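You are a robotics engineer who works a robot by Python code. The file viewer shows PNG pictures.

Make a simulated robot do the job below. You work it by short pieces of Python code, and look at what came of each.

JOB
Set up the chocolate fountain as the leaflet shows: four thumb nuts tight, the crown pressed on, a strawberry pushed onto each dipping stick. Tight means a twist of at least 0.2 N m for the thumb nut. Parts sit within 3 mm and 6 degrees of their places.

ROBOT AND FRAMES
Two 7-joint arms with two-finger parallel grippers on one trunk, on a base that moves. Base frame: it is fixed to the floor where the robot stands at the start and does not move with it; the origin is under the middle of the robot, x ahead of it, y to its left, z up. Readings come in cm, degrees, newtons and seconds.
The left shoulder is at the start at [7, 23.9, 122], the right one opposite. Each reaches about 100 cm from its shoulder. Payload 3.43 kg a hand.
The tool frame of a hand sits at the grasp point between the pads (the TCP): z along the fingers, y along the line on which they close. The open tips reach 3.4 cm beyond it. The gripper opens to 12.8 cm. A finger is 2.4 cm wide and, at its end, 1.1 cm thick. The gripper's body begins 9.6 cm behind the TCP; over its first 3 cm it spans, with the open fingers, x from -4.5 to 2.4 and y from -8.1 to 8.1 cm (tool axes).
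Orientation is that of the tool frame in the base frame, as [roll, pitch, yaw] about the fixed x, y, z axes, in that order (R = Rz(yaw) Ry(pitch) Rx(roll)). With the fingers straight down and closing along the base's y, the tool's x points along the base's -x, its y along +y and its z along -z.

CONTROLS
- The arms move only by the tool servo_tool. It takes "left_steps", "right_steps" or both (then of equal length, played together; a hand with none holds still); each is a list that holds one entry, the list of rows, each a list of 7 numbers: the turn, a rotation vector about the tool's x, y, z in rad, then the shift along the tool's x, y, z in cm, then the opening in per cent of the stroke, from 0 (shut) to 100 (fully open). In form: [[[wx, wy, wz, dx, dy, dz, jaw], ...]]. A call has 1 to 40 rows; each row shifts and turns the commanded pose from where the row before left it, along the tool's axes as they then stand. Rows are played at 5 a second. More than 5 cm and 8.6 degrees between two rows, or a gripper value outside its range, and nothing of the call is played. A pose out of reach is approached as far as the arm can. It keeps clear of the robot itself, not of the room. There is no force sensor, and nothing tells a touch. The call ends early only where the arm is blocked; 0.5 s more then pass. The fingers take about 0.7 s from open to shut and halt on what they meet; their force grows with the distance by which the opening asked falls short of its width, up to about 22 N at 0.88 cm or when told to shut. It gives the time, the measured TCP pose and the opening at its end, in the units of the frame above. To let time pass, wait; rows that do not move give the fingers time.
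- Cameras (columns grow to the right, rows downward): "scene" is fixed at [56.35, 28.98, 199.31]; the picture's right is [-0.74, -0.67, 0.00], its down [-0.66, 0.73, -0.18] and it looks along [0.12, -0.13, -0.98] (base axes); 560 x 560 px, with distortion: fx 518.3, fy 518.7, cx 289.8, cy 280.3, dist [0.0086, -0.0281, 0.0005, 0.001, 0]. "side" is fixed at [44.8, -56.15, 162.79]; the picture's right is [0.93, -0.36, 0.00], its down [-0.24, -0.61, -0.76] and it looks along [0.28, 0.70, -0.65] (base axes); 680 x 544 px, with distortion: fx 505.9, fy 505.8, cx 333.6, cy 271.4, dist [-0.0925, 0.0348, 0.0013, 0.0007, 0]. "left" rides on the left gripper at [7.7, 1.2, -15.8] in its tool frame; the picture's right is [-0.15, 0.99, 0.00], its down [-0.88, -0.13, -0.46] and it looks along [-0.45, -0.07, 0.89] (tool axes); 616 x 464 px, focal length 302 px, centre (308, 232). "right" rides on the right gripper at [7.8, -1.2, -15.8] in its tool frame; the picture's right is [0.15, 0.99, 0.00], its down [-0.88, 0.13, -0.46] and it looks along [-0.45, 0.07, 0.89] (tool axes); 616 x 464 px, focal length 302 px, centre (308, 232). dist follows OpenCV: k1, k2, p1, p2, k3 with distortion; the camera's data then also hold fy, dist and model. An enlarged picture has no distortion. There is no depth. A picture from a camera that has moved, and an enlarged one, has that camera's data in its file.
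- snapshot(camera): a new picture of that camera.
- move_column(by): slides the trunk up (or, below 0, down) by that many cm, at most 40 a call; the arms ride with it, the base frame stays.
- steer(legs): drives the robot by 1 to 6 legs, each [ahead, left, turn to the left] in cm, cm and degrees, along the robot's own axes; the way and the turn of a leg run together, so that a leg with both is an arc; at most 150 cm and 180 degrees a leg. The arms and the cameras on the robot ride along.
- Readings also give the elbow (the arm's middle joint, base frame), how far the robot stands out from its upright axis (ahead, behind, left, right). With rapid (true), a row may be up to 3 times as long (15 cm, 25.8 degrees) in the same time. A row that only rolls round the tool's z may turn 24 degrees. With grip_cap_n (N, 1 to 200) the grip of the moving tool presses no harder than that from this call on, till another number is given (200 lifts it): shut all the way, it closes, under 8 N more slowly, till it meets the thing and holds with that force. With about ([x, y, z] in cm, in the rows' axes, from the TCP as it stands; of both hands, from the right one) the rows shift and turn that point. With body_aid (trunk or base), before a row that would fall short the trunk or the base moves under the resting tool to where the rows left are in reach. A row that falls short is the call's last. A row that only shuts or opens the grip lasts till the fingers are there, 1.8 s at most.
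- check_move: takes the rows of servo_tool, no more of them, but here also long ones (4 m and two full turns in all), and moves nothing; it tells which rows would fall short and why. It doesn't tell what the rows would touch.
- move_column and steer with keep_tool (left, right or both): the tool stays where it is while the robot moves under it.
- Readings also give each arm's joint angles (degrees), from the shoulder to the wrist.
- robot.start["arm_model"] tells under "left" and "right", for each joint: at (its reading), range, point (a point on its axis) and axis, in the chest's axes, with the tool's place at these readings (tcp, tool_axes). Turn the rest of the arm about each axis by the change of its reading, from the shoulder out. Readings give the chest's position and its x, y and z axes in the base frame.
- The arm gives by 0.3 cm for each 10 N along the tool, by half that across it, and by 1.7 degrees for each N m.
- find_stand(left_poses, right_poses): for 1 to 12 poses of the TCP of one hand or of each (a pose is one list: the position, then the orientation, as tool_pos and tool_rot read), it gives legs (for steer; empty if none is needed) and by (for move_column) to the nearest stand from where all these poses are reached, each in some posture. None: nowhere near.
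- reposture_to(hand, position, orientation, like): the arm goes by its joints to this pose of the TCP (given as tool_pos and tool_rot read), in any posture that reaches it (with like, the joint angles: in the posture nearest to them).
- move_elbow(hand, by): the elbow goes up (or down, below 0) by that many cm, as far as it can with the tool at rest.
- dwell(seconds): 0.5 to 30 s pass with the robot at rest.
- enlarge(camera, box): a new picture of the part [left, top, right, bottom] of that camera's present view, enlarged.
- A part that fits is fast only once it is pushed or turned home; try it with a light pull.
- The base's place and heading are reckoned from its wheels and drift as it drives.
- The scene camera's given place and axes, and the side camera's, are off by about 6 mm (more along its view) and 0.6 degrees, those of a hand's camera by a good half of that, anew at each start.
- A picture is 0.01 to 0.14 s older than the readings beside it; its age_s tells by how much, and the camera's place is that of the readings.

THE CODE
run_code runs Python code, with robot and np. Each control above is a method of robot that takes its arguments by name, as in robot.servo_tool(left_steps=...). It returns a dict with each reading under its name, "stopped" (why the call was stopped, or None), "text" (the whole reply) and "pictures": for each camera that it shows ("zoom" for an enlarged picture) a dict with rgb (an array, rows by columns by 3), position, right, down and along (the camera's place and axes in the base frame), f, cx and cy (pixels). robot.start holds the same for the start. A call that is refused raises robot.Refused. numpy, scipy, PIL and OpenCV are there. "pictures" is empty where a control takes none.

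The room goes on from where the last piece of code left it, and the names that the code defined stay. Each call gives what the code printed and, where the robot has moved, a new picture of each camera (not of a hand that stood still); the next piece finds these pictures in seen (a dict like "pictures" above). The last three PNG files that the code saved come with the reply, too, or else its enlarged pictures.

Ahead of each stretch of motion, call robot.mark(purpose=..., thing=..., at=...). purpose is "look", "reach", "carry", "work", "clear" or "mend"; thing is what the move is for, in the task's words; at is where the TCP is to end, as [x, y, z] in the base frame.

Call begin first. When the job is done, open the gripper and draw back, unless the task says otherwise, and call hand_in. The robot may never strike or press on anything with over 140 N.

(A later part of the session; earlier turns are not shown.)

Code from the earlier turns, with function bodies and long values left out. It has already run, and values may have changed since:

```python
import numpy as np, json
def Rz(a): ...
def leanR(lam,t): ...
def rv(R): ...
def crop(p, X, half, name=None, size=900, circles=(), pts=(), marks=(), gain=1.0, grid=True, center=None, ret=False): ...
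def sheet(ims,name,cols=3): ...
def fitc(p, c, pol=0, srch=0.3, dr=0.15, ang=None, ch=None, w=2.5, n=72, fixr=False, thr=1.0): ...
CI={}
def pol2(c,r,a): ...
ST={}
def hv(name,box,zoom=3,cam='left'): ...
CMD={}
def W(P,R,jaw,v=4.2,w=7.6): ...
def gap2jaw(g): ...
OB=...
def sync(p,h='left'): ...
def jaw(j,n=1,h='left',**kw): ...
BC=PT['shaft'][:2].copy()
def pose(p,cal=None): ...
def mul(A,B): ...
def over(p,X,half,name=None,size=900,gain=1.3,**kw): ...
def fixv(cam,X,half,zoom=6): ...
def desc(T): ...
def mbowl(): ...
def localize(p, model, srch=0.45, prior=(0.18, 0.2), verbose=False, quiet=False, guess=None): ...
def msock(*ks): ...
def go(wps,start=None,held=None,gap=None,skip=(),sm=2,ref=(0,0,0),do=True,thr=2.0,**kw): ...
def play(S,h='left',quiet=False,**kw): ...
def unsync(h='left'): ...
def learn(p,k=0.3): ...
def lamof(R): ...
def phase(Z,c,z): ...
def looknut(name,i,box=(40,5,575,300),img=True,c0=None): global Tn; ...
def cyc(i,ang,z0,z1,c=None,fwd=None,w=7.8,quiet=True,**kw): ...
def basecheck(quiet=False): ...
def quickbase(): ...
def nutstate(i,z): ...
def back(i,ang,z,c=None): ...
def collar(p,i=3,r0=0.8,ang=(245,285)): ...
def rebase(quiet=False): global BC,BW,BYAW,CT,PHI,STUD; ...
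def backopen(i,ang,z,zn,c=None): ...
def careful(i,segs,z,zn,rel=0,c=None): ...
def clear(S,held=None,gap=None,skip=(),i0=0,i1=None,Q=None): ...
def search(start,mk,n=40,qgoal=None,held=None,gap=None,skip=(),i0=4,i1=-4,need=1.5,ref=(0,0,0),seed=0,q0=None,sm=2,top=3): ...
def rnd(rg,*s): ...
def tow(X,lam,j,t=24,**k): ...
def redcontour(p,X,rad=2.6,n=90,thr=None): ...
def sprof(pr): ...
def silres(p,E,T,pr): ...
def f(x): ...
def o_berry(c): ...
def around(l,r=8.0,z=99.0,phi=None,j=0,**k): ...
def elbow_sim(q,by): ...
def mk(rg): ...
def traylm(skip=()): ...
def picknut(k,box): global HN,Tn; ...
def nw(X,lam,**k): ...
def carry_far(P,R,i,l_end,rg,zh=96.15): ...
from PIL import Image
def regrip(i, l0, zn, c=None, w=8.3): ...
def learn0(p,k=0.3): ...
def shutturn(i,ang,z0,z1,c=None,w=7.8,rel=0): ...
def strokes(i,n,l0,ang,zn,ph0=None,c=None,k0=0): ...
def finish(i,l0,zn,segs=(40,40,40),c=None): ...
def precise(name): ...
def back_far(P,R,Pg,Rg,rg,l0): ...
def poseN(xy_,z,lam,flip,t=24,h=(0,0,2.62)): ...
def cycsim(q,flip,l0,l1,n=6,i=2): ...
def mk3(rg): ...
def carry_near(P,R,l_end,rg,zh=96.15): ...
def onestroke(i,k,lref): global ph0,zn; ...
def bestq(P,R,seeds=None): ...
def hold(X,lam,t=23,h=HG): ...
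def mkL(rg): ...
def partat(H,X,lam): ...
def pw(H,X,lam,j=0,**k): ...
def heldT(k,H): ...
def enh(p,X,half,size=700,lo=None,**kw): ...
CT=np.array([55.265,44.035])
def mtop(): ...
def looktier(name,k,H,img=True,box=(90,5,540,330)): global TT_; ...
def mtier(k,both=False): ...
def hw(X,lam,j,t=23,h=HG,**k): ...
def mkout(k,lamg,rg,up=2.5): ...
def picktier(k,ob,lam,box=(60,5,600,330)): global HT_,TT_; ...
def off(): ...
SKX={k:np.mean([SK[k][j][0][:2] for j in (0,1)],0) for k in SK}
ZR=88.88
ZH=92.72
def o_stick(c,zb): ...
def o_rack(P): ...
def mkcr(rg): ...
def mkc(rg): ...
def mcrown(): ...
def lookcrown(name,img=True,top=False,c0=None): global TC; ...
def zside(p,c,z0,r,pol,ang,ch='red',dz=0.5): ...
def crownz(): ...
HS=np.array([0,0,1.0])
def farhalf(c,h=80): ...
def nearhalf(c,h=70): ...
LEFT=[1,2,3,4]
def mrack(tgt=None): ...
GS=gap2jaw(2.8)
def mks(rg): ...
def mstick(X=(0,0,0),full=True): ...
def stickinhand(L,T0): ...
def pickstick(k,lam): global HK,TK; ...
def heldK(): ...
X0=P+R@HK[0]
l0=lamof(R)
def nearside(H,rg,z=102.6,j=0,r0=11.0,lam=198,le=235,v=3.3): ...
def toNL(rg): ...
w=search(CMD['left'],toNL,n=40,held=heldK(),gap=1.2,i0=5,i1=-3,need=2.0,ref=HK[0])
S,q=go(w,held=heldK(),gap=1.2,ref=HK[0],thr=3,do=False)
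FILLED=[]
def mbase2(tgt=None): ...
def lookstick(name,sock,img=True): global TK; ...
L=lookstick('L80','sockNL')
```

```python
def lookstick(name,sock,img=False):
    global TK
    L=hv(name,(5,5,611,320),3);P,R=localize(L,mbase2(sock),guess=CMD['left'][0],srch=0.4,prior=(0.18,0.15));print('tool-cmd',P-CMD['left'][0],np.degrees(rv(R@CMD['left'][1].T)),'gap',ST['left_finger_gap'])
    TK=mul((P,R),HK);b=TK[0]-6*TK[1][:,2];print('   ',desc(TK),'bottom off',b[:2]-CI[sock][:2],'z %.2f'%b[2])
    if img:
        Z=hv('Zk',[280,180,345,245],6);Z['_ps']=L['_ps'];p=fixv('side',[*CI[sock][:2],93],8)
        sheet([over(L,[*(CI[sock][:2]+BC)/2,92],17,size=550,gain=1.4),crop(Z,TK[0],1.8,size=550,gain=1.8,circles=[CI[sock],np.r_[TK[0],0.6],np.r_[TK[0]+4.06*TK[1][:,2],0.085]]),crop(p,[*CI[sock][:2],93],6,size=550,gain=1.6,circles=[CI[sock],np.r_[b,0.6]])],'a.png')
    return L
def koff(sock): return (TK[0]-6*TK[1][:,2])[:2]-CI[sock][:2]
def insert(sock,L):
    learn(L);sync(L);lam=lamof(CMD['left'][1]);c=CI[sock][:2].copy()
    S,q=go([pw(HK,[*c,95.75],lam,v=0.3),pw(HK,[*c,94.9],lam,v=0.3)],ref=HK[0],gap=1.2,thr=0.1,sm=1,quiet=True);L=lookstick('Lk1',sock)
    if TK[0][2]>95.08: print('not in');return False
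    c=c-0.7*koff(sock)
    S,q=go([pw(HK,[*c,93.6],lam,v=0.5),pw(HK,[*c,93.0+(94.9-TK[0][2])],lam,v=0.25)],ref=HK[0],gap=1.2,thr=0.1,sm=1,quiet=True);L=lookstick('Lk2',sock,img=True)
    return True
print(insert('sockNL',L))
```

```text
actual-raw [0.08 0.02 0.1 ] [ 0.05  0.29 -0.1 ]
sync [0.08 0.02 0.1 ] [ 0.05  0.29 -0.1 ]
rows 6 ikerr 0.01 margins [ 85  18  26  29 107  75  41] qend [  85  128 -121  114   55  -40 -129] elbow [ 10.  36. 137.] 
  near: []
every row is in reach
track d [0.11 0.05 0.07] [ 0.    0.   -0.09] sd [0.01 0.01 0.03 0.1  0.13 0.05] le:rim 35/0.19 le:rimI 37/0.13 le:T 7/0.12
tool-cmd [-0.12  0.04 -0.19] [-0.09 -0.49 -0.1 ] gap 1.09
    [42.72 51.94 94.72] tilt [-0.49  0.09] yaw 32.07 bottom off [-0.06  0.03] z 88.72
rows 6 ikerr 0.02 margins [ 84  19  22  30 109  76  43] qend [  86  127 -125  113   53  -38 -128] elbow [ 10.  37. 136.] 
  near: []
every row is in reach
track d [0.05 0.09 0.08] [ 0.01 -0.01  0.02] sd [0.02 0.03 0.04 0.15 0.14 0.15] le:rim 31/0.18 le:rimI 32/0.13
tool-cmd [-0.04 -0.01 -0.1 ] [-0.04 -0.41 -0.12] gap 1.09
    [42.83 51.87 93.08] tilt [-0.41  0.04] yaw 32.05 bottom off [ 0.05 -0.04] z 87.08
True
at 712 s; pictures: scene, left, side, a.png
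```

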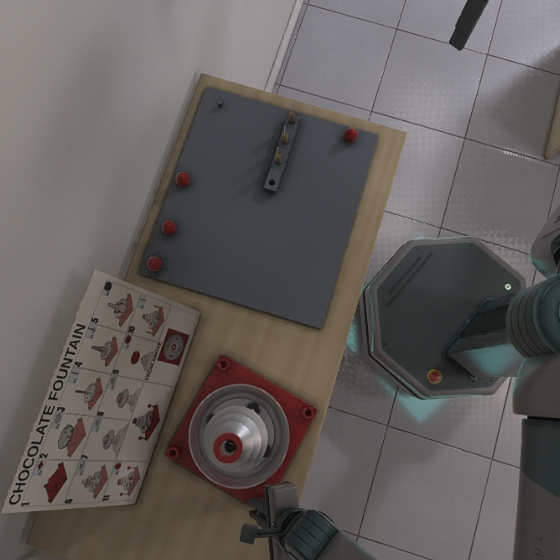

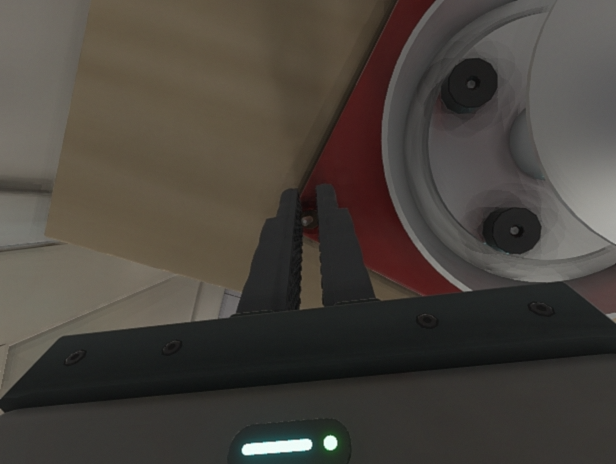

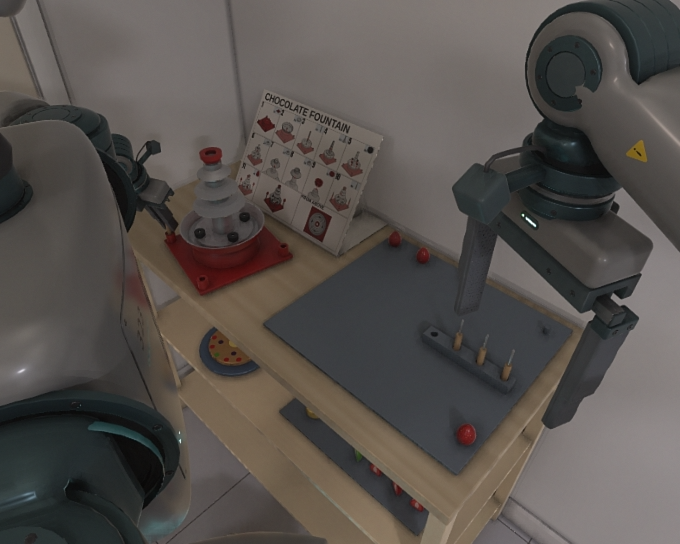

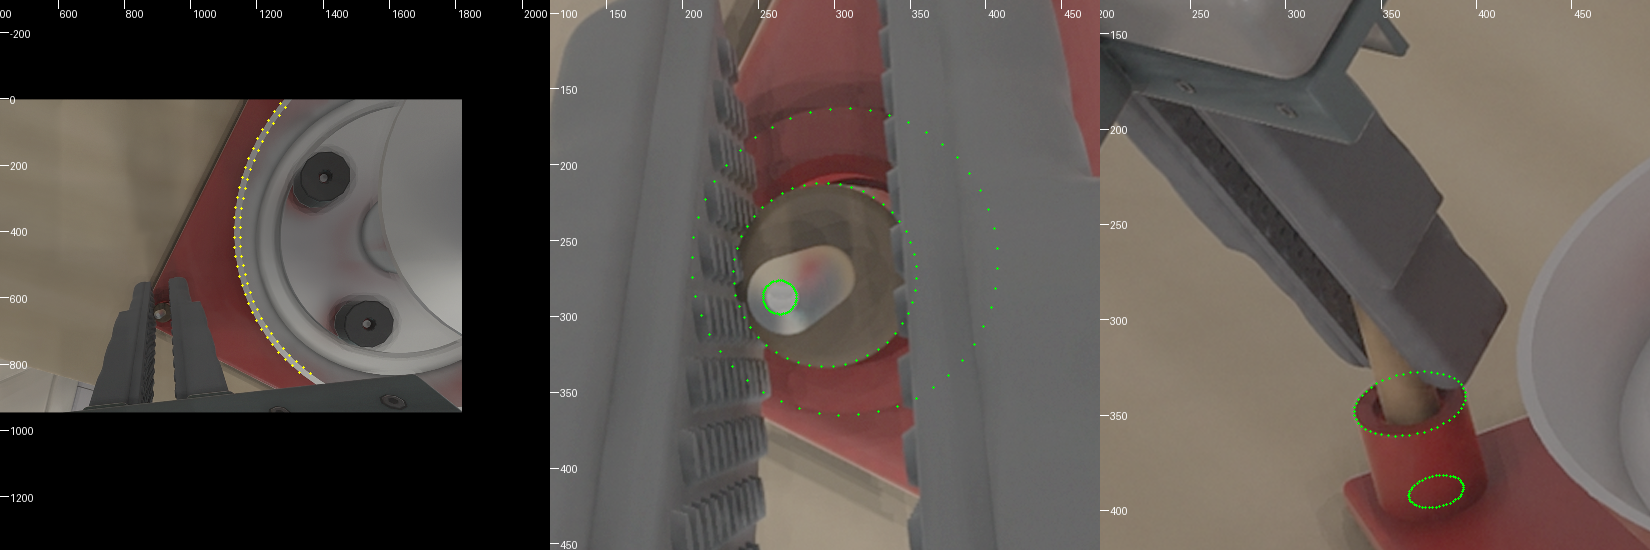

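```python
P,R,j=CMD['left'];play([(P,R,0.),(P-[0,0,0.15],R,0.),(P-[0,0,0.35],R,0.)],quiet=True);L=lookstick('Lk3','sockNL')
robot.mark(purpose='clear',thing='dipping stick',at=[float(v) for v in P+[0,0,7]])
jaw(gap2jaw(2.8),2)
FILLED.append('sockNL')
L=lookstick('Lk4','sockNL',img=True);learn(L,0.4)
```

```text
track d [ 0.02  0.08 -0.11] [0.01 0.   0.01] sd [0.02 0.03 0.04 0.15 0.14 0.15] le:rim 31/0.16 le:rimI 32/0.13
tool-cmd [-0.01 -0.06  0.23] [ 0.13 -0.47 -0.19] gap 1.09
    [42.86 51.82 93.07] tilt [-0.47 -0.13] yaw 31.98 bottom off [ 0.09 -0.06] z 87.07
gap 2.78 None
track d [0.03 0.09 0.08] [ 0.05  0.01 -0.09] sd [0.01 0.01 0.03 0.13 0.1  0.06] le:rim 30/0.22 le:rimI 32/0.14 le:T 35/0.15
tool-cmd [-0.01 -0.06 -0.15] [ 0.08 -0.4  -0.15] gap 2.78
    [42.86 51.82 92.69] tilt [-0.4  -0.08] yaw 32.02 bottom off [ 0.08 -0.07] z 86.69
actual-raw [ 0.04 -0.04 -0.08] [ 0.11 -0.19 -0.22]
at 713 s; pictures: scene, left, side, a.png
```

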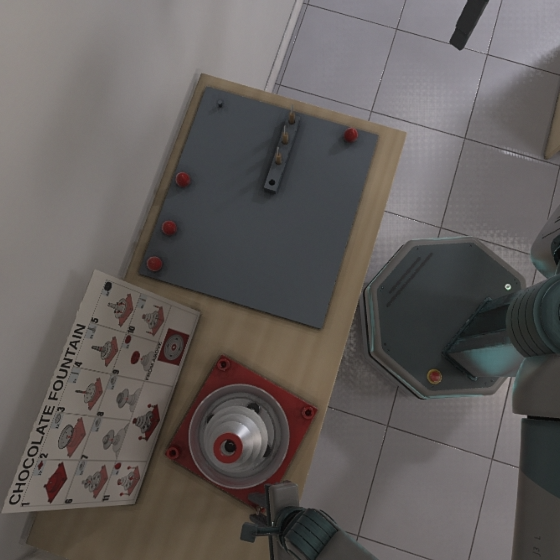

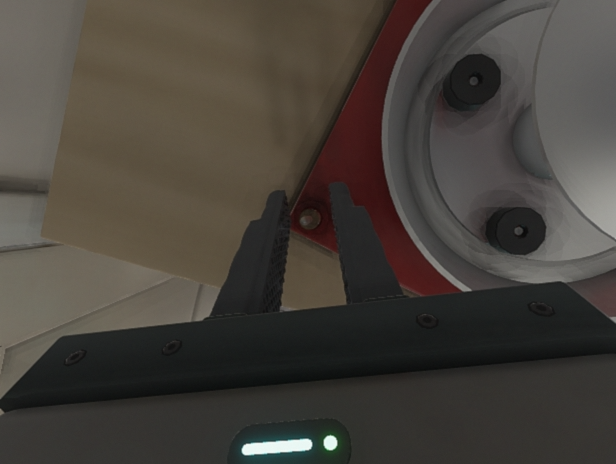

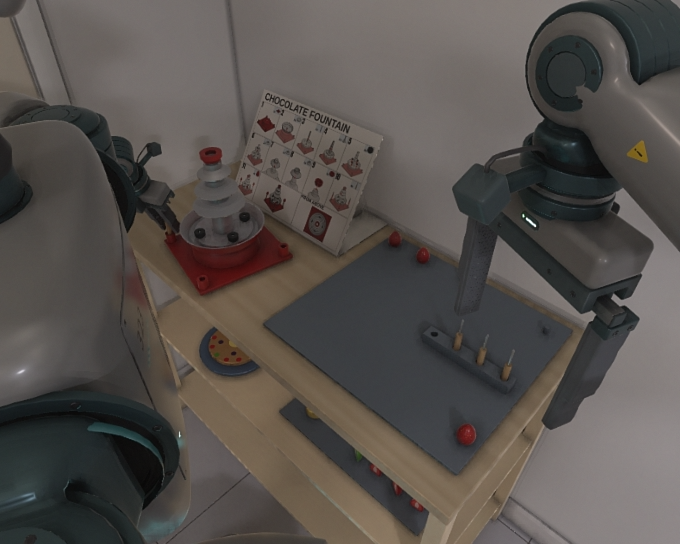

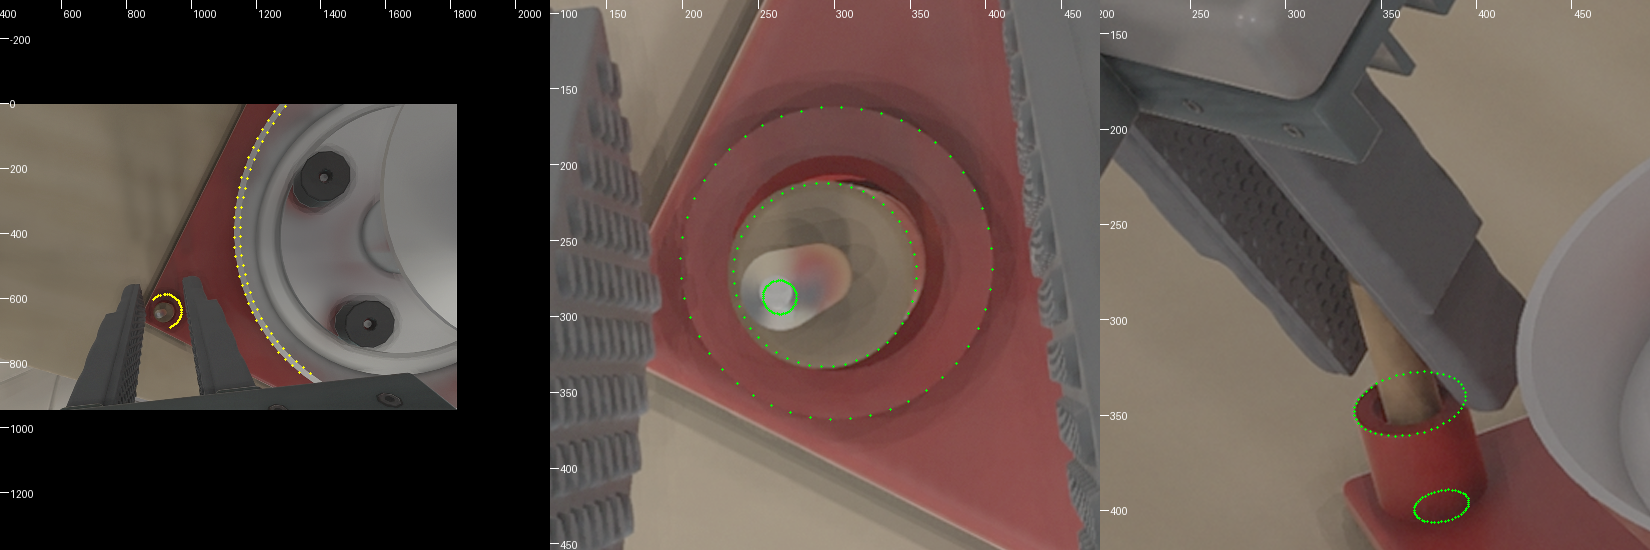

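```python
ZK=93.08
OB['kNL']=o_stick(CI['sockNL'][:2],ZK-6)
HE=(HS,leanR(0,23).T)   # empty hand, standard lean
P,R,j=unsync();X0=P+R@HS;l0=lamof(R)
def tostick(k,lam,rg):
    a=rnd(rg,3,3,2,10);Pg,Rg=hold([*SKX[k],ZH],lam,23,HS)
    return [W(Pg+[-2,4,10],Rz(a[3]*0.3)@Rg,GS),W(Pg+[0,0,8],Rg,GS,v=3),W(Pg+[0,0,5],Rg,GS,v=2.2),W(Pg+[0,0,3.0],Rg,GS,v=1.4)]
def mks(rg):
    a=rnd(rg,3,3,1,10);mid,le=nearside(HE,rg,j=GS,le=l0,z=102.2)
    return [pw(HE,X0+[0,0,2],l0,GS,v=1.3),pw(HE,X0+[0,0,7.0],l0,GS,v=2.6),pw(HE,[*pol2(BC,14.3,156),101.8],l0,GS,v=2.8)]+mid[::-1]+[pw(HE,np.array([76,19,102.5])+a[:3],218+a[3],GS)]+tostick(2,245,rg)
w=search(CMD['left'],mks,n=30,qgoal=[(2,-100,0.1)],i0=6,i1=-3,need=1.6)
robot.mark(purpose='reach',thing='dipping stick',at=[float(v) for v in hold([*SKX[2],ZH],245,23,HS)[0]])
S,q=go(w,thr=2.5)
def hoverstick(k):
    L=hv('Lp',(60,5,600,320),4);P,R=localize(L,mrack(k)+mstick([*SKX[k],ZH]),guess=CMD['left'][0],prior=(0.2,0.15));print(P-CMD['left'][0],np.degrees(rv(R@CMD['left'][1].T)))
    sheet([over(L,[*SKX[k],ZH],11,size=600,gain=1.5),over(L,[*SKX[k],ZH],1.8,size=600,gain=1.5)],'a.png');return L
L=hoverstick(2)
```

```text
cost 17.6 rows 31 [  77   25 -100   96   62  -94  -40] [82 12 21  6 98 16 26] [ 3  8  4  6  3  6 13] (np.float64(1.0665980098961214), 'tierL', 12)
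cost 18.0 rows 31 [  79   24 -103   96   63  -92  -39] [82 11 21  5 96 18 27] [ 3  8  4  5  3  6 11] (np.float64(1.0936078160591507), 'stick2', 28)
cost 18.1 rows 31 [  78   24 -101   96   62  -93  -39] [82 12 21  5 98 18 25] [ 3  8  4  6  3  6 11] (np.float64(1.1367774822491525), 'stick2', 28)
cost 18.4 rows 31 [  80   24 -104   96   64  -91  -38] [81 12 21  4 96 20 34] [3 8 4 6 3 4 9] (np.float64(1.1463269765308932), 'stick2', 28)
cost 18.4 rows 31 [  77   25 -100   96   61  -94  -40] [82 12 21  5 99 17 28] [ 3  8  4  6  3  6 12] (np.float64(1.1391812019377703), 'stick2', 28)
cost 18.6 rows 31 [  79   24 -103   96   63  -92  -38] [82 11 21  5 97 19 28] [ 3  8  4  6  3  6 10] (np.float64(1.1078701205510448), 'stick2', 28)
cost 19.3 rows 31 [  80   24 -104   96   64  -91  -38] [80 12 21  4 96 20 36] [ 3  8  4  6  4  5 10] (np.float64(1.0977317906012236), 'stick2', 28)
cost 19.4 rows 31 [  79   24 -102   96   63  -92  -39] [82 12 21  4 97 19 35] [ 3  8  4  6  3  5 10] (np.float64(1.1437732404065988), 'stick2', 28)
cost 19.8 rows 31 [  80   24 -104   96   64  -91  -38] [82 12 21  5 97 20 27] [ 3  9  4  6  3  6 13] (np.float64(1.144004502971836), 'stick2', 28)
cost 20.3 rows 32 [  79   24 -103   96   63  -92  -39] [82 11 21  5 97 19 28] [ 3  8  4  6  3  6 12] (np.float64(1.1414346076377362), 'stick2', 29)
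cost 20.4 rows 31 [  79   24 -103   96   63  -92  -38] [81 11 21  4 96 19 34] [ 3  8  4  5  3  5 10] (np.float64(1.124452142513159), 'stick2', 28)
cost 20.4 rows 31 [  80   24 -104   96   64  -91  -38] [81 12 21  3 96 20 35] [ 3  8  4  6  3  5 10] (np.float64(1.1437671739882846), 'stick2', 28)
none of 30
Traceback (most recent call last):
  File "code176", line 13, in <module>
    S,q=go(w,thr=2.5)
        ~~^^^^^^^^^^^
  File "code60", line 17, in go
    S=path(start or CMD['left'],wps,ref=ref,sm=sm);q=simulate(S,held,gap,skip,thr=thr)
  File "code23", line 20, in path
    K=[(P0+R0@ref,R0,j0)]+[(w['P']+w['R']@ref,w['R'],w['jaw']) for w in wps];T=[0]
                                                                        ^^^
TypeError: 'NoneType' object is not iterable
at 713 s; pictures: none, as the robot has not moved
```

```python
def mks(rg):
    a=rnd(rg,3,3,1,10);mid,le=nearside(HE,rg,j=gap2jaw(2.2),le=l0,z=102.0,r0=11.5,lam=195)
    return [pw(HE,X0+[0,0,2],l0,GS,v=1.3),pw(HE,X0+[0,0,7.0],l0,GS,v=2.6),pw(HE,[*pol2(BC,14.3,156),101.8],l0,GS,v=2.8)]+mid[::-1]+[pw(HE,np.array([76,19,102.5])+a[:3],218+a[3],GS)]+tostick(2,245,rg)
w=search(CMD['left'],mks,n=40,qgoal=[(2,-100,0.1)],i0=6,i1=-3,need=1.9,skip=('stick2',))
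robot.mark(purpose='reach',thing='dipping stick',at=[float(v) for v in hold([*SKX[2],ZH],245,23,HS)[0]])
S,q=go(w,thr=2.5)
def hoverstick(k):
    L=hv('Lp',(60,5,600,320),4);P,R=localize(L,mrack(k)+mstick([*SKX[k],ZH]),guess=CMD['left'][0],prior=(0.2,0.15));print(P-CMD['left'][0],np.degrees(rv(R@CMD['left'][1].T)))
    sheet([over(L,[*SKX[k],ZH],11,size=600,gain=1.5),over(L,[*SKX[k],ZH],1.8,size=600,gain=1.5)],'a.png');return L
L=hoverstick(2)
```

```text
cost 18.2 rows 32 [  77   25 -100   96   62  -94  -39] [82 11 21  5 98 17 24] [ 3  8  4  6  3  6 11] (np.float64(2.0496671870930534), 'tierL', 12)
rows 32 ikerr 0.01 margins [82 11 21  5 98 17 24] qend [  77   25 -100   96   62  -94  -39] elbow [ 73.  16. 127.] 
  near: [('fing', 'kNL', 0.75, 0), ('fing', 'stick2', 0.87, 32), ('fing', 'bowl', 1.43, 0), ('fing', 'stick3', 1.49, 32), ('fing', 'tierL', 1.86, 12)]
every row is in reach
t 720.2 cmd [89.2  -5.94 96.64] read-cmd [0.28 0.13 0.06] [-0.04 -0.08  0.16] cam-cmd [0.3  0.17 0.11] [-0.03 -0.3   0.13] gap 2.76 
  q [77.3, 25.4, -99.8, 97.9, 61.3, -94.4, -38.6] elbow [73.18, 16.57, 127.37] chest [28.11, -23.0, 136.58]
track d [-0.08 -0.06  0.06] [ 0.15 -0.01 -0.08] sd [0.   0.   0.02 0.03 0.03 0.04] le:hole1 26/0.30 le:hole4 13/0.11 le:h 37/0.16 le:p 28/0.06
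[ 0.13  0.08 -0.03] [-0.19 -0.18  0.22]
at 720 s; pictures: scene, left, side, a.png
```

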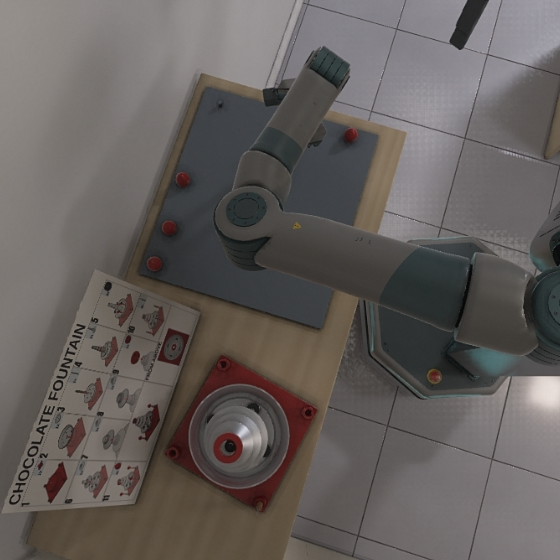

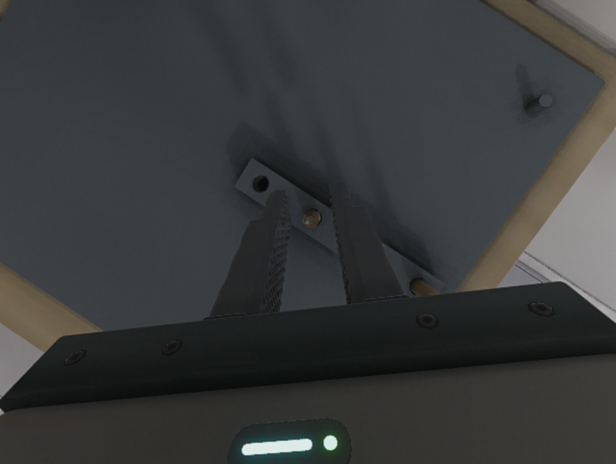

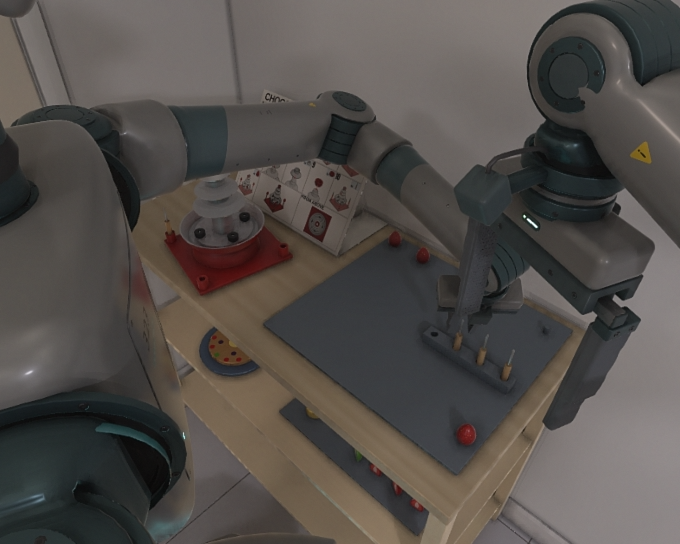

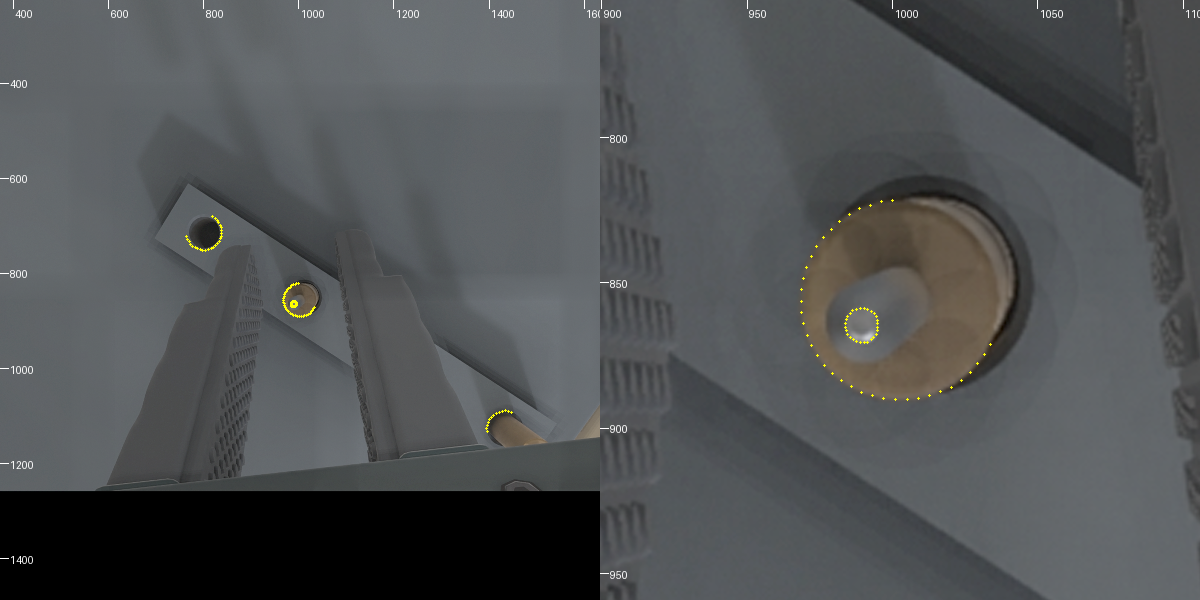

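```python
learn(L,0.6);sync(L);pickstick(2,245)
assert abs(ST['left_finger_gap']-1.1)<0.15 and np.linalg.norm(HK[0]-HS)<0.3
P,R,j=unsync();X0=P+R@HK[0];l0=lamof(R)
def toFL(rg):
    a=rnd(rg,3,3,1,12,1.2,10,12);c=CI['sockFL'][:2];le=362+a[6]
    return [pw(HK,X0+[0,0,2.6],l0,v=1.3),pw(HK,X0+[0,0,4.8],l0,v=2.5),pw(HK,X0+[-3,5,7.5],l0+10),pw(HK,np.array([77,22,101.5])+a[:3],288+a[3],w=8.3),pw(HK,[*pol2(BC,15.5+a[4],352),101.3],330+a[5],w=8.3),pw(HK,[*pol2(BC,14+a[4]*0.5,25),101.2],le-12,w=8.3,v=3.6),pw(HK,[*pol2(BC,14.4,48),100.6],le-2,v=3.2),pw(HK,[*c,98.5],le,v=2.3),pw(HK,[*c,96.15],le,v=1.0)]
w=search(CMD['left'],toFL,n=30,held=heldK(),gap=1.2,i0=5,i1=-3,need=2.2,ref=HK[0])
robot.mark(purpose='carry',thing='dipping stick',at=[float(v) for v in partat(HK,[*CI['sockFL'][:2],ZK],360)[0]])
S,q=go(w,held=heldK(),gap=1.2,ref=HK[0],thr=4)
L=lookstick('L81','sockFL',img=True)
```

```text
actual-raw [ 0.13  0.08 -0.03] [-0.19 -0.18  0.22]
sync [ 0.13  0.08 -0.03] [-0.19 -0.18  0.22]
rows 6 ikerr 0.01 margins [ 93  47  46  47 103  21 133] qend [  75   24 -101   95   59  -92  -39] elbow [ 73.  16. 125.] 
  near: [('fing', 'stick2', 0.4, 6), ('fing', 'stick3', 1.02, 4), ('fing', 'rack', 1.16, 6)]
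gap 1.07 None
track d [ 0.04 -0.04 -0.02] [-0.16 -0.06 -0.15] sd [0.01 0.01 0.01 0.07 0.08 0.03] le:hole1 27/0.16 le:h3 18/0.28 le:hole3 9/0.36 le:hole4 8/0.13
actual-raw [-0.05  0.01  0.12] [-0.01  0.02 -0.12]
track d [-0.09  0.01 -0.02] [ 0.03 -0.13 -0.  ] sd [0.   0.   0.04 0.03 0.04 0.01] le:h 32/0.23 le:p 22/0.07
[89.27 -5.58 92.7 ] tilt [-0.13 -0.03] yaw -0.00 moved [-0.09  0.01] handle top in tool [-0.04 -0.    1.15] axis in tool [ 0.39 -0.   -0.92]
cost 13.5 rows 26 [ 69  79 -95  59  93 -88 -19] [ 91  47  46  31  71  14 132] [2 5 1 7 2 2 4] (np.float64(3.115168186694942), 'bowl', 23)
rows 26 ikerr 0.02 margins [ 91  47  46  31  71  14 132] qend [ 69  79 -95  59  93 -88 -19] elbow [ 45.  42. 132.] 
  near: [('held', 'rack', -1.0, 2), ('held', 'tray', -0.14, 0), ('fing', 'rack', 1.22, 0), ('fing', 'stick3', 1.49, 0), ('fing', 'bowl', 2.28, 26), ('fing', 'tray', 3.34, 0), ('held', 'bowl', 3.4, 19), ('arm', 'crown', 6.82, 26)]
every row is in reach
t 728.8 cmd [63.36 56.48 97.23] read-cmd [0.12 0.13 0.08] [ 0.12 -0.03 -0.16] cam-cmd [0.16 0.   0.02] [ 0.13 -0.06 -0.16] gap 1.07 
  q [68.8, 79.7, -94.4, 61.0, 92.0, -87.7, -17.7] elbow [44.46, 42.53, 132.68] chest [28.04, -22.8, 136.56]
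track d [ 0.13  0.06 -0.02] [ 0.07  0.04 -0.06] sd [0.01 0.01 0.02 0.06 0.06 0.03] le:rim 64/0.12 le:rimI 63/0.18 le:FR 56/0.28 le:FRi 40/0.51 le:T 15/0.09
tool-cmd [-0.15 -0.09  0.03] [ 0.06 -0.09 -0.1 ] gap 1.07
    [62.8  56.38 96.18] tilt [-0.09 -0.06] yaw 116.61 bottom off [-0.14 -0.08] z 90.18
at 729 s; pictures: scene, left, side, a.png
```

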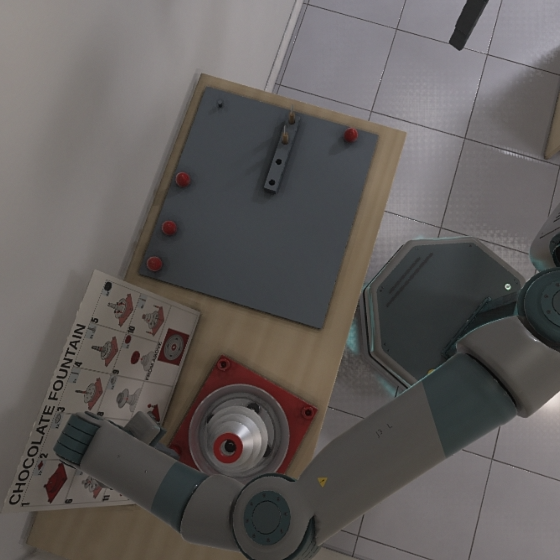

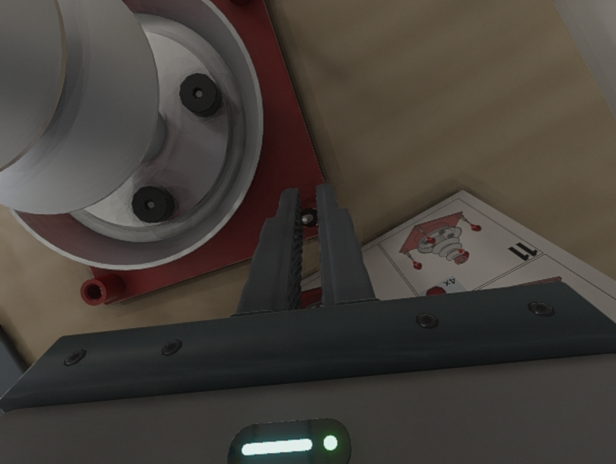

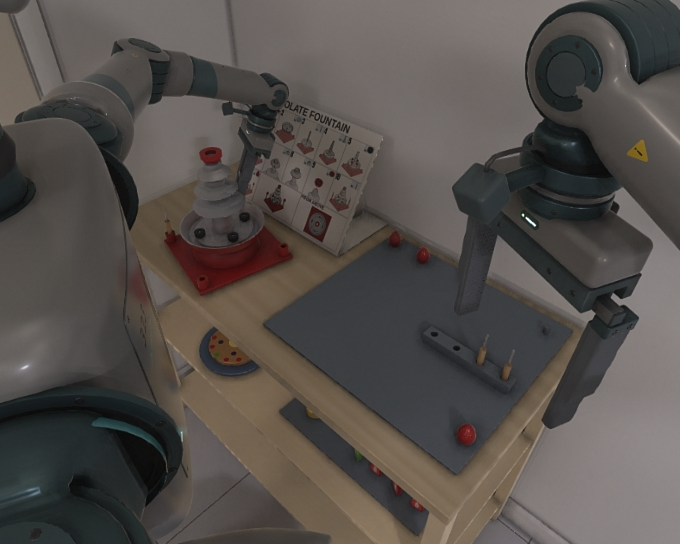

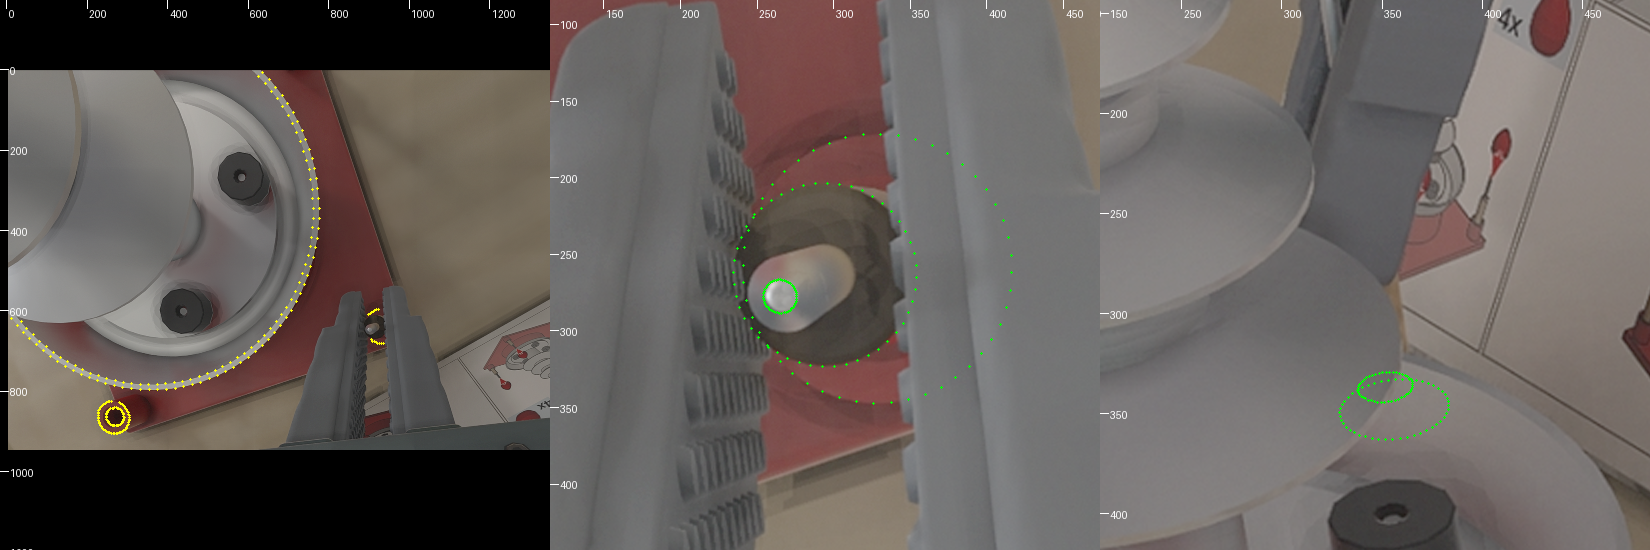

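```python
def insert(sock,L):
    learn(L);sync(L);lam=lamof(CMD['left'][1]);c=CI[sock][:2].copy()
    S,q=go([pw(HK,[*c,95.8],lam,v=0.22),pw(HK,[*c,94.9],lam,v=0.3)],ref=HK[0],gap=1.2,thr=0.1,sm=1,quiet=True);L=lookstick('Lk1',sock)
    if TK[0][2]>95.1: print('not in');return False
    c=c-0.6*koff(sock);zc=92.8+(94.9-TK[0][2])
    S,q=go([pw(HK,[*c,93.5],lam,v=0.5),pw(HK,[*c,zc],lam,v=0.25)],ref=HK[0],gap=1.2,thr=0.1,sm=1,quiet=True);L=lookstick('Lk2',sock)
    if abs(TK[0][2]-ZK)>0.13: print('height?');return False
    P,R,j=CMD['left'];robot.mark(purpose='clear',thing='dipping stick',at=[float(v) for v in P+[0,0,7]])
    jaw(GS,2);FILLED.append(sock);L=lookstick('Lk4'+sock,sock,img=True);learn(L,0.4);OB['k'+sock[4:]]=o_stick(CI[sock][:2],ZK-6)
    return True
print(insert('sockFL',L))
```

```text
actual-raw [-0.15 -0.09  0.03] [ 0.06 -0.09 -0.1 ]
sync [-0.15 -0.09  0.03] [ 0.06 -0.09 -0.1 ]
rows 6 ikerr 0.00 margins [101  68  52  57  71  27 153] qend [ 67  78 -95  59  93 -86 -19] elbow [ 45.  42. 132.] 
  near: []
every row is in reach
track d [-0.02 -0.02 -0.06] [ 0.16  0.09 -0.05] sd [0.01 0.01 0.02 0.05 0.06 0.03] le:rim 57/0.12 le:rimI 59/0.15 le:FR 55/0.36 le:FRi 40/0.47 le:T 14/0.29
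tool-cmd [0.08 0.03 0.1 ] [-0.   -0.08  0.13] gap 1.07
    [63.03 56.5  95.  ] tilt [-0.08  0.  ] yaw 116.61 bottom off [0.09 0.03] z 89.00
rows 7 ikerr 0.00 margins [103  69  52  54  70  29 153] qend [ 65  77 -95  56  94 -84 -19] elbow [ 46.  42. 131.] 
  near: []
every row is in reach
track d [-0.03 -0.1  -0.21] [ 0.13  0.08 -0.07] sd [0.01 0.01 0.02 0.05 0.06 0.03] le:rim 49/0.15 le:rimI 51/0.13 le:FR 55/0.42 le:FRi 40/0.57 le:T 7/0.09
tool-cmd [0.12 0.11 0.43] [-0.07  0.01  0.17] gap 1.07
    [63.02 56.55 93.13] tilt [0.01 0.07] yaw 116.65 bottom off [0.07 0.08] z 87.13
gap 2.76 None
track d [-0.06 -0.01 -0.08] [ 0.11  0.06 -0.05] sd [0.01 0.01 0.02 0.05 0.06 0.03] le:rim 49/0.16 le:rimI 49/0.17 le:FR 54/0.43 le:FRi 40/0.53 le:T 37/0.32
tool-cmd [0.14 0.13 0.22] [-0.03  0.04  0.16] gap 2.76
    [63.03 56.58 92.93] tilt [0.04 0.03] yaw 116.64 bottom off [0.08 0.11] z 86.93
actual-raw [0.04 0.08 0.24] [ 0.01 -0.02  0.09]
True
at 733 s; pictures: scene, left, side, a.png
```

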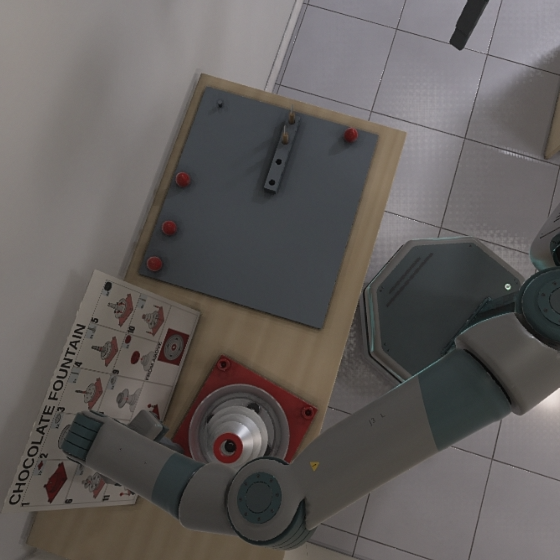

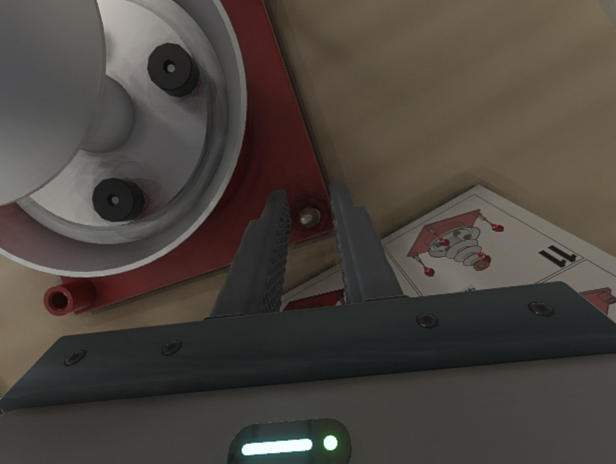

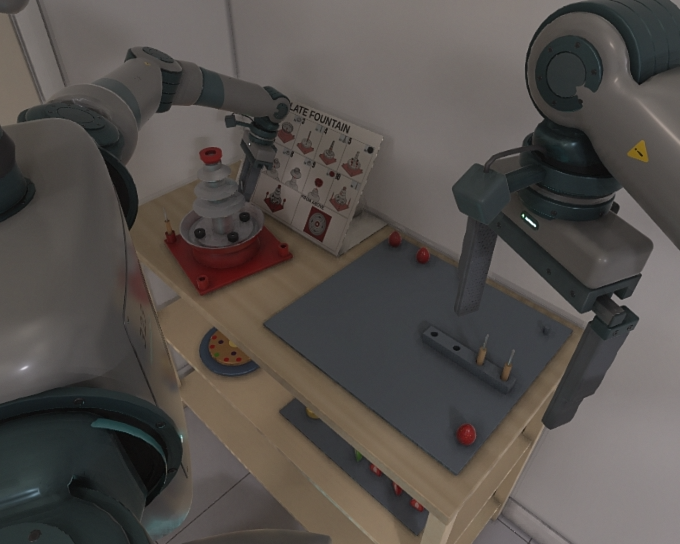

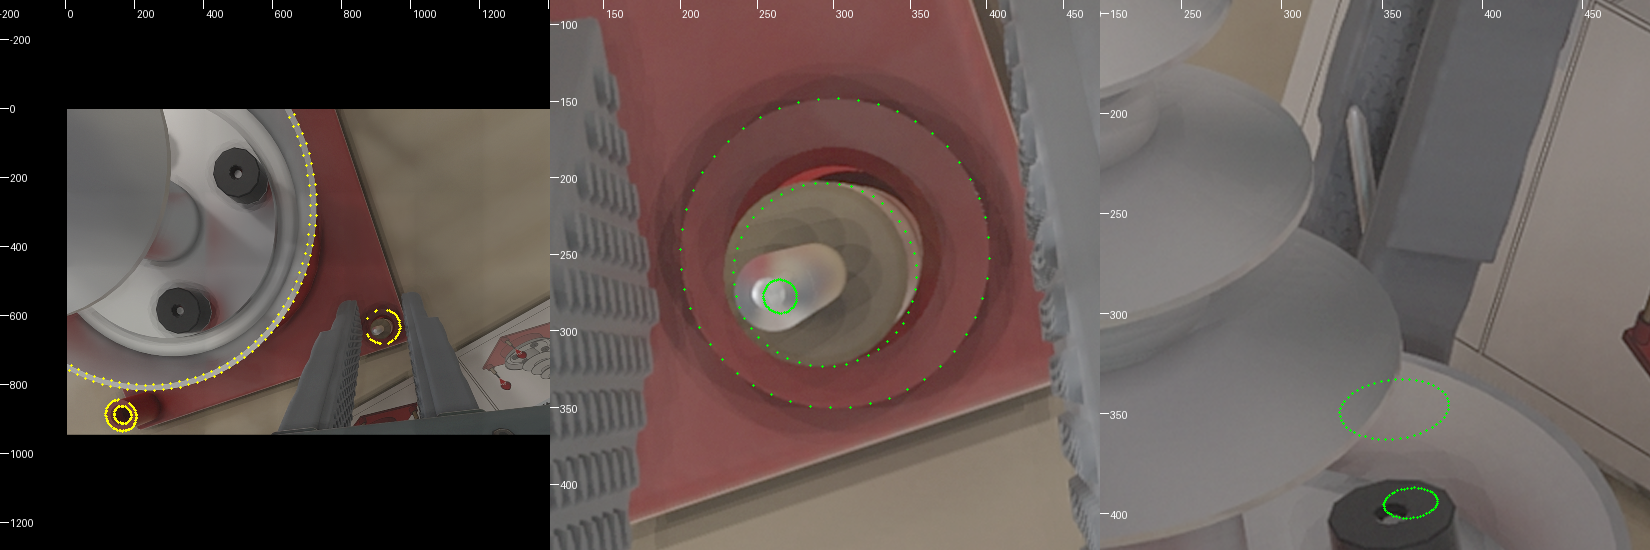

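```python
P,R,j=unsync();X0=P+R@HS;l0=lamof(R)+360*(lamof(R)<100)
def mks(rg):
    a=rnd(rg,3,3,1,12,1.2,10)
    return [pw(HE,X0+[0,0,2],l0,GS,v=1.3),pw(HE,X0+[0,0,7.0],l0,GS,v=2.6),pw(HE,[*pol2(BC,14.4,48),101.8],l0-4,GS,v=3),pw(HE,[*pol2(BC,14.3+a[4]*0.5,25),101.8],l0-14,GS,w=8.3),pw(HE,[*pol2(BC,16.5+a[4],352),102],328+a[5],GS,w=8.3),pw(HE,np.array([79,20,102.5])+a[:3],285+a[3],GS,w=8.3)]+tostick(3,240,rg)
w=search(CMD['left'],mks,n=25,qgoal=[(2,-100,0.1)],i0=6,i1=-3,need=1.9,skip=('stick3',))
robot.mark(purpose='reach',thing='dipping stick',at=[float(v) for v in hold([*SKX[3],ZH],240,23,HS)[0]])
S,q=go(w,thr=2.5);L=hoverstick(3)
```

```text
cost 14.1 rows 27 [ 77  19 -99  90  61 -93 -45] [ 88  42  48  37  70  12 127] [2 5 1 7 2 3 4] (np.float64(2.7516474376422426), 'stick4', 24)
rows 27 ikerr 0.02 margins [ 88  42  48  37  70  12 127] qend [ 77  19 -99  90  61 -93 -45] elbow [ 75.  12. 127.] 
  near: [('fing', 'kFL', 0.74, 2), ('fing', 'stick3', 0.87, 27), ('fing', 'stick4', 1.36, 27), ('fing', 'bowl', 1.68, 3), ('arm', 'crown', 4.63, 0)]
every row is in reach
t 739.1 cmd [ 91.35 -10.65  96.64] read-cmd [0.28 0.26 0.03] [ 0.04 -0.13  0.16] cam-cmd [ 0.3   0.38 -0.09] [-0.06 -0.13  0.07] gap 2.76 
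  q [78.0, 19.3, -100.3, 91.7, 61.5, -92.7, -43.6] elbow [74.99, 12.16, 127.39] chest [28.16, -23.09, 136.43]
track d [-0.27 -0.12  0.23] [ 0.05 -0.08  0.16] sd [0.   0.   0.03 0.05 0.05 0.05] le:hole1 13/0.48 le:hole2 13/0.93 le:h 37/0.17 le:p 28/0.15
[ 0.32  0.22 -0.26] [-0.06 -0.05 -0.05]
at 739 s; pictures: scene, left, side, a.png
```

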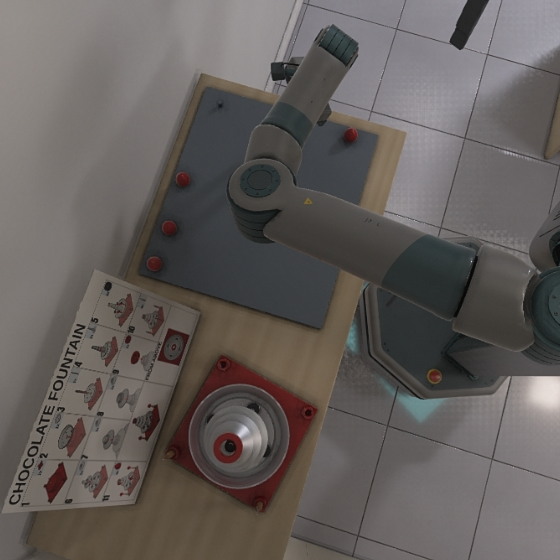

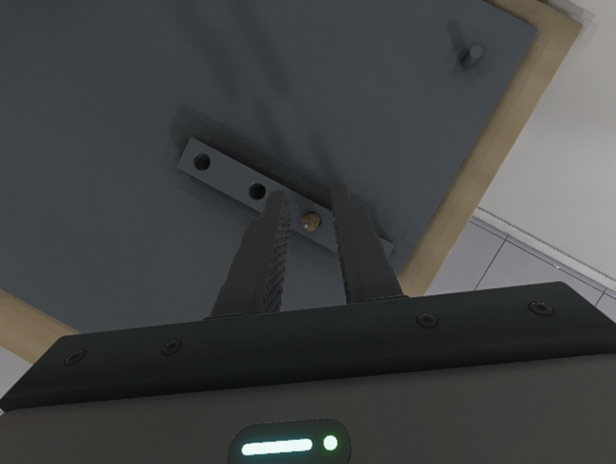

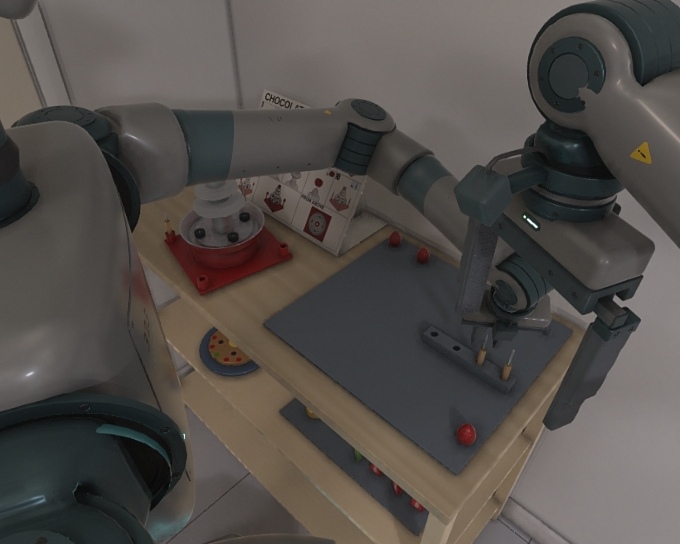

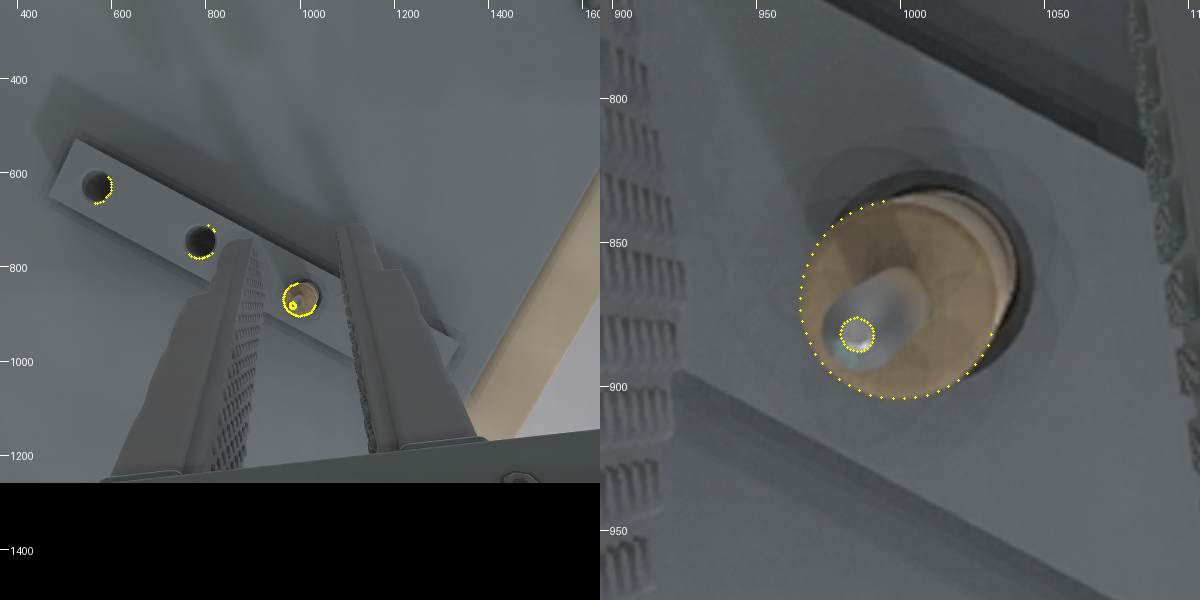

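```python
def mrack(tgt=None):
    out=[]
    for k in (1,2,3,4):
        if k not in LEFT: out.append(dict(n='hole%d'%k,c=np.r_[SKX[k],ZR,0.78],pol=1,thr=0.4,freer=False,np=56,ang=nearhalf(SKX[k],75),sg=0.6))
        elif k!=tgt: out+=[dict(m,n='h%d'%k,sg=0.7) for m in mstick([*SKX[k],ZH],False)]+[dict(n='hole%d'%k,c=np.r_[SKX[k],ZR,0.78],pol=1,thr=0.5,freer=False,np=40,ang=nearhalf(SKX[k]),sg=0.7)]
    return out
L=hoverstick(3)
for k in (1,2): print(fitc(L,np.r_[SKX[k],ZR,0.78],pol=1,srch=0.1,dr=0.05,thr=0.3,ang=nearhalf(SKX[k],95)(pose(L)[0]))[::2],SKX[k])
```

```text
track d [-0.27 -0.12  0.22] [ 0.05 -0.05  0.15] sd [0.   0.   0.03 0.05 0.05 0.06] le:hole1 16/0.45 le:hole2 13/0.85 le:h 37/0.16 le:p 28/0.14
[ 0.32  0.22 -0.25] [-0.06 -0.08 -0.03]
(array([87.2 , -0.96, 88.88,  0.72]), (33, 0.42)) [87.19 -0.88]
(array([89.34, -5.64, 88.88,  0.72]), (31, 0.47)) [89.37 -5.58]
at 739 s; pictures: a.png
```

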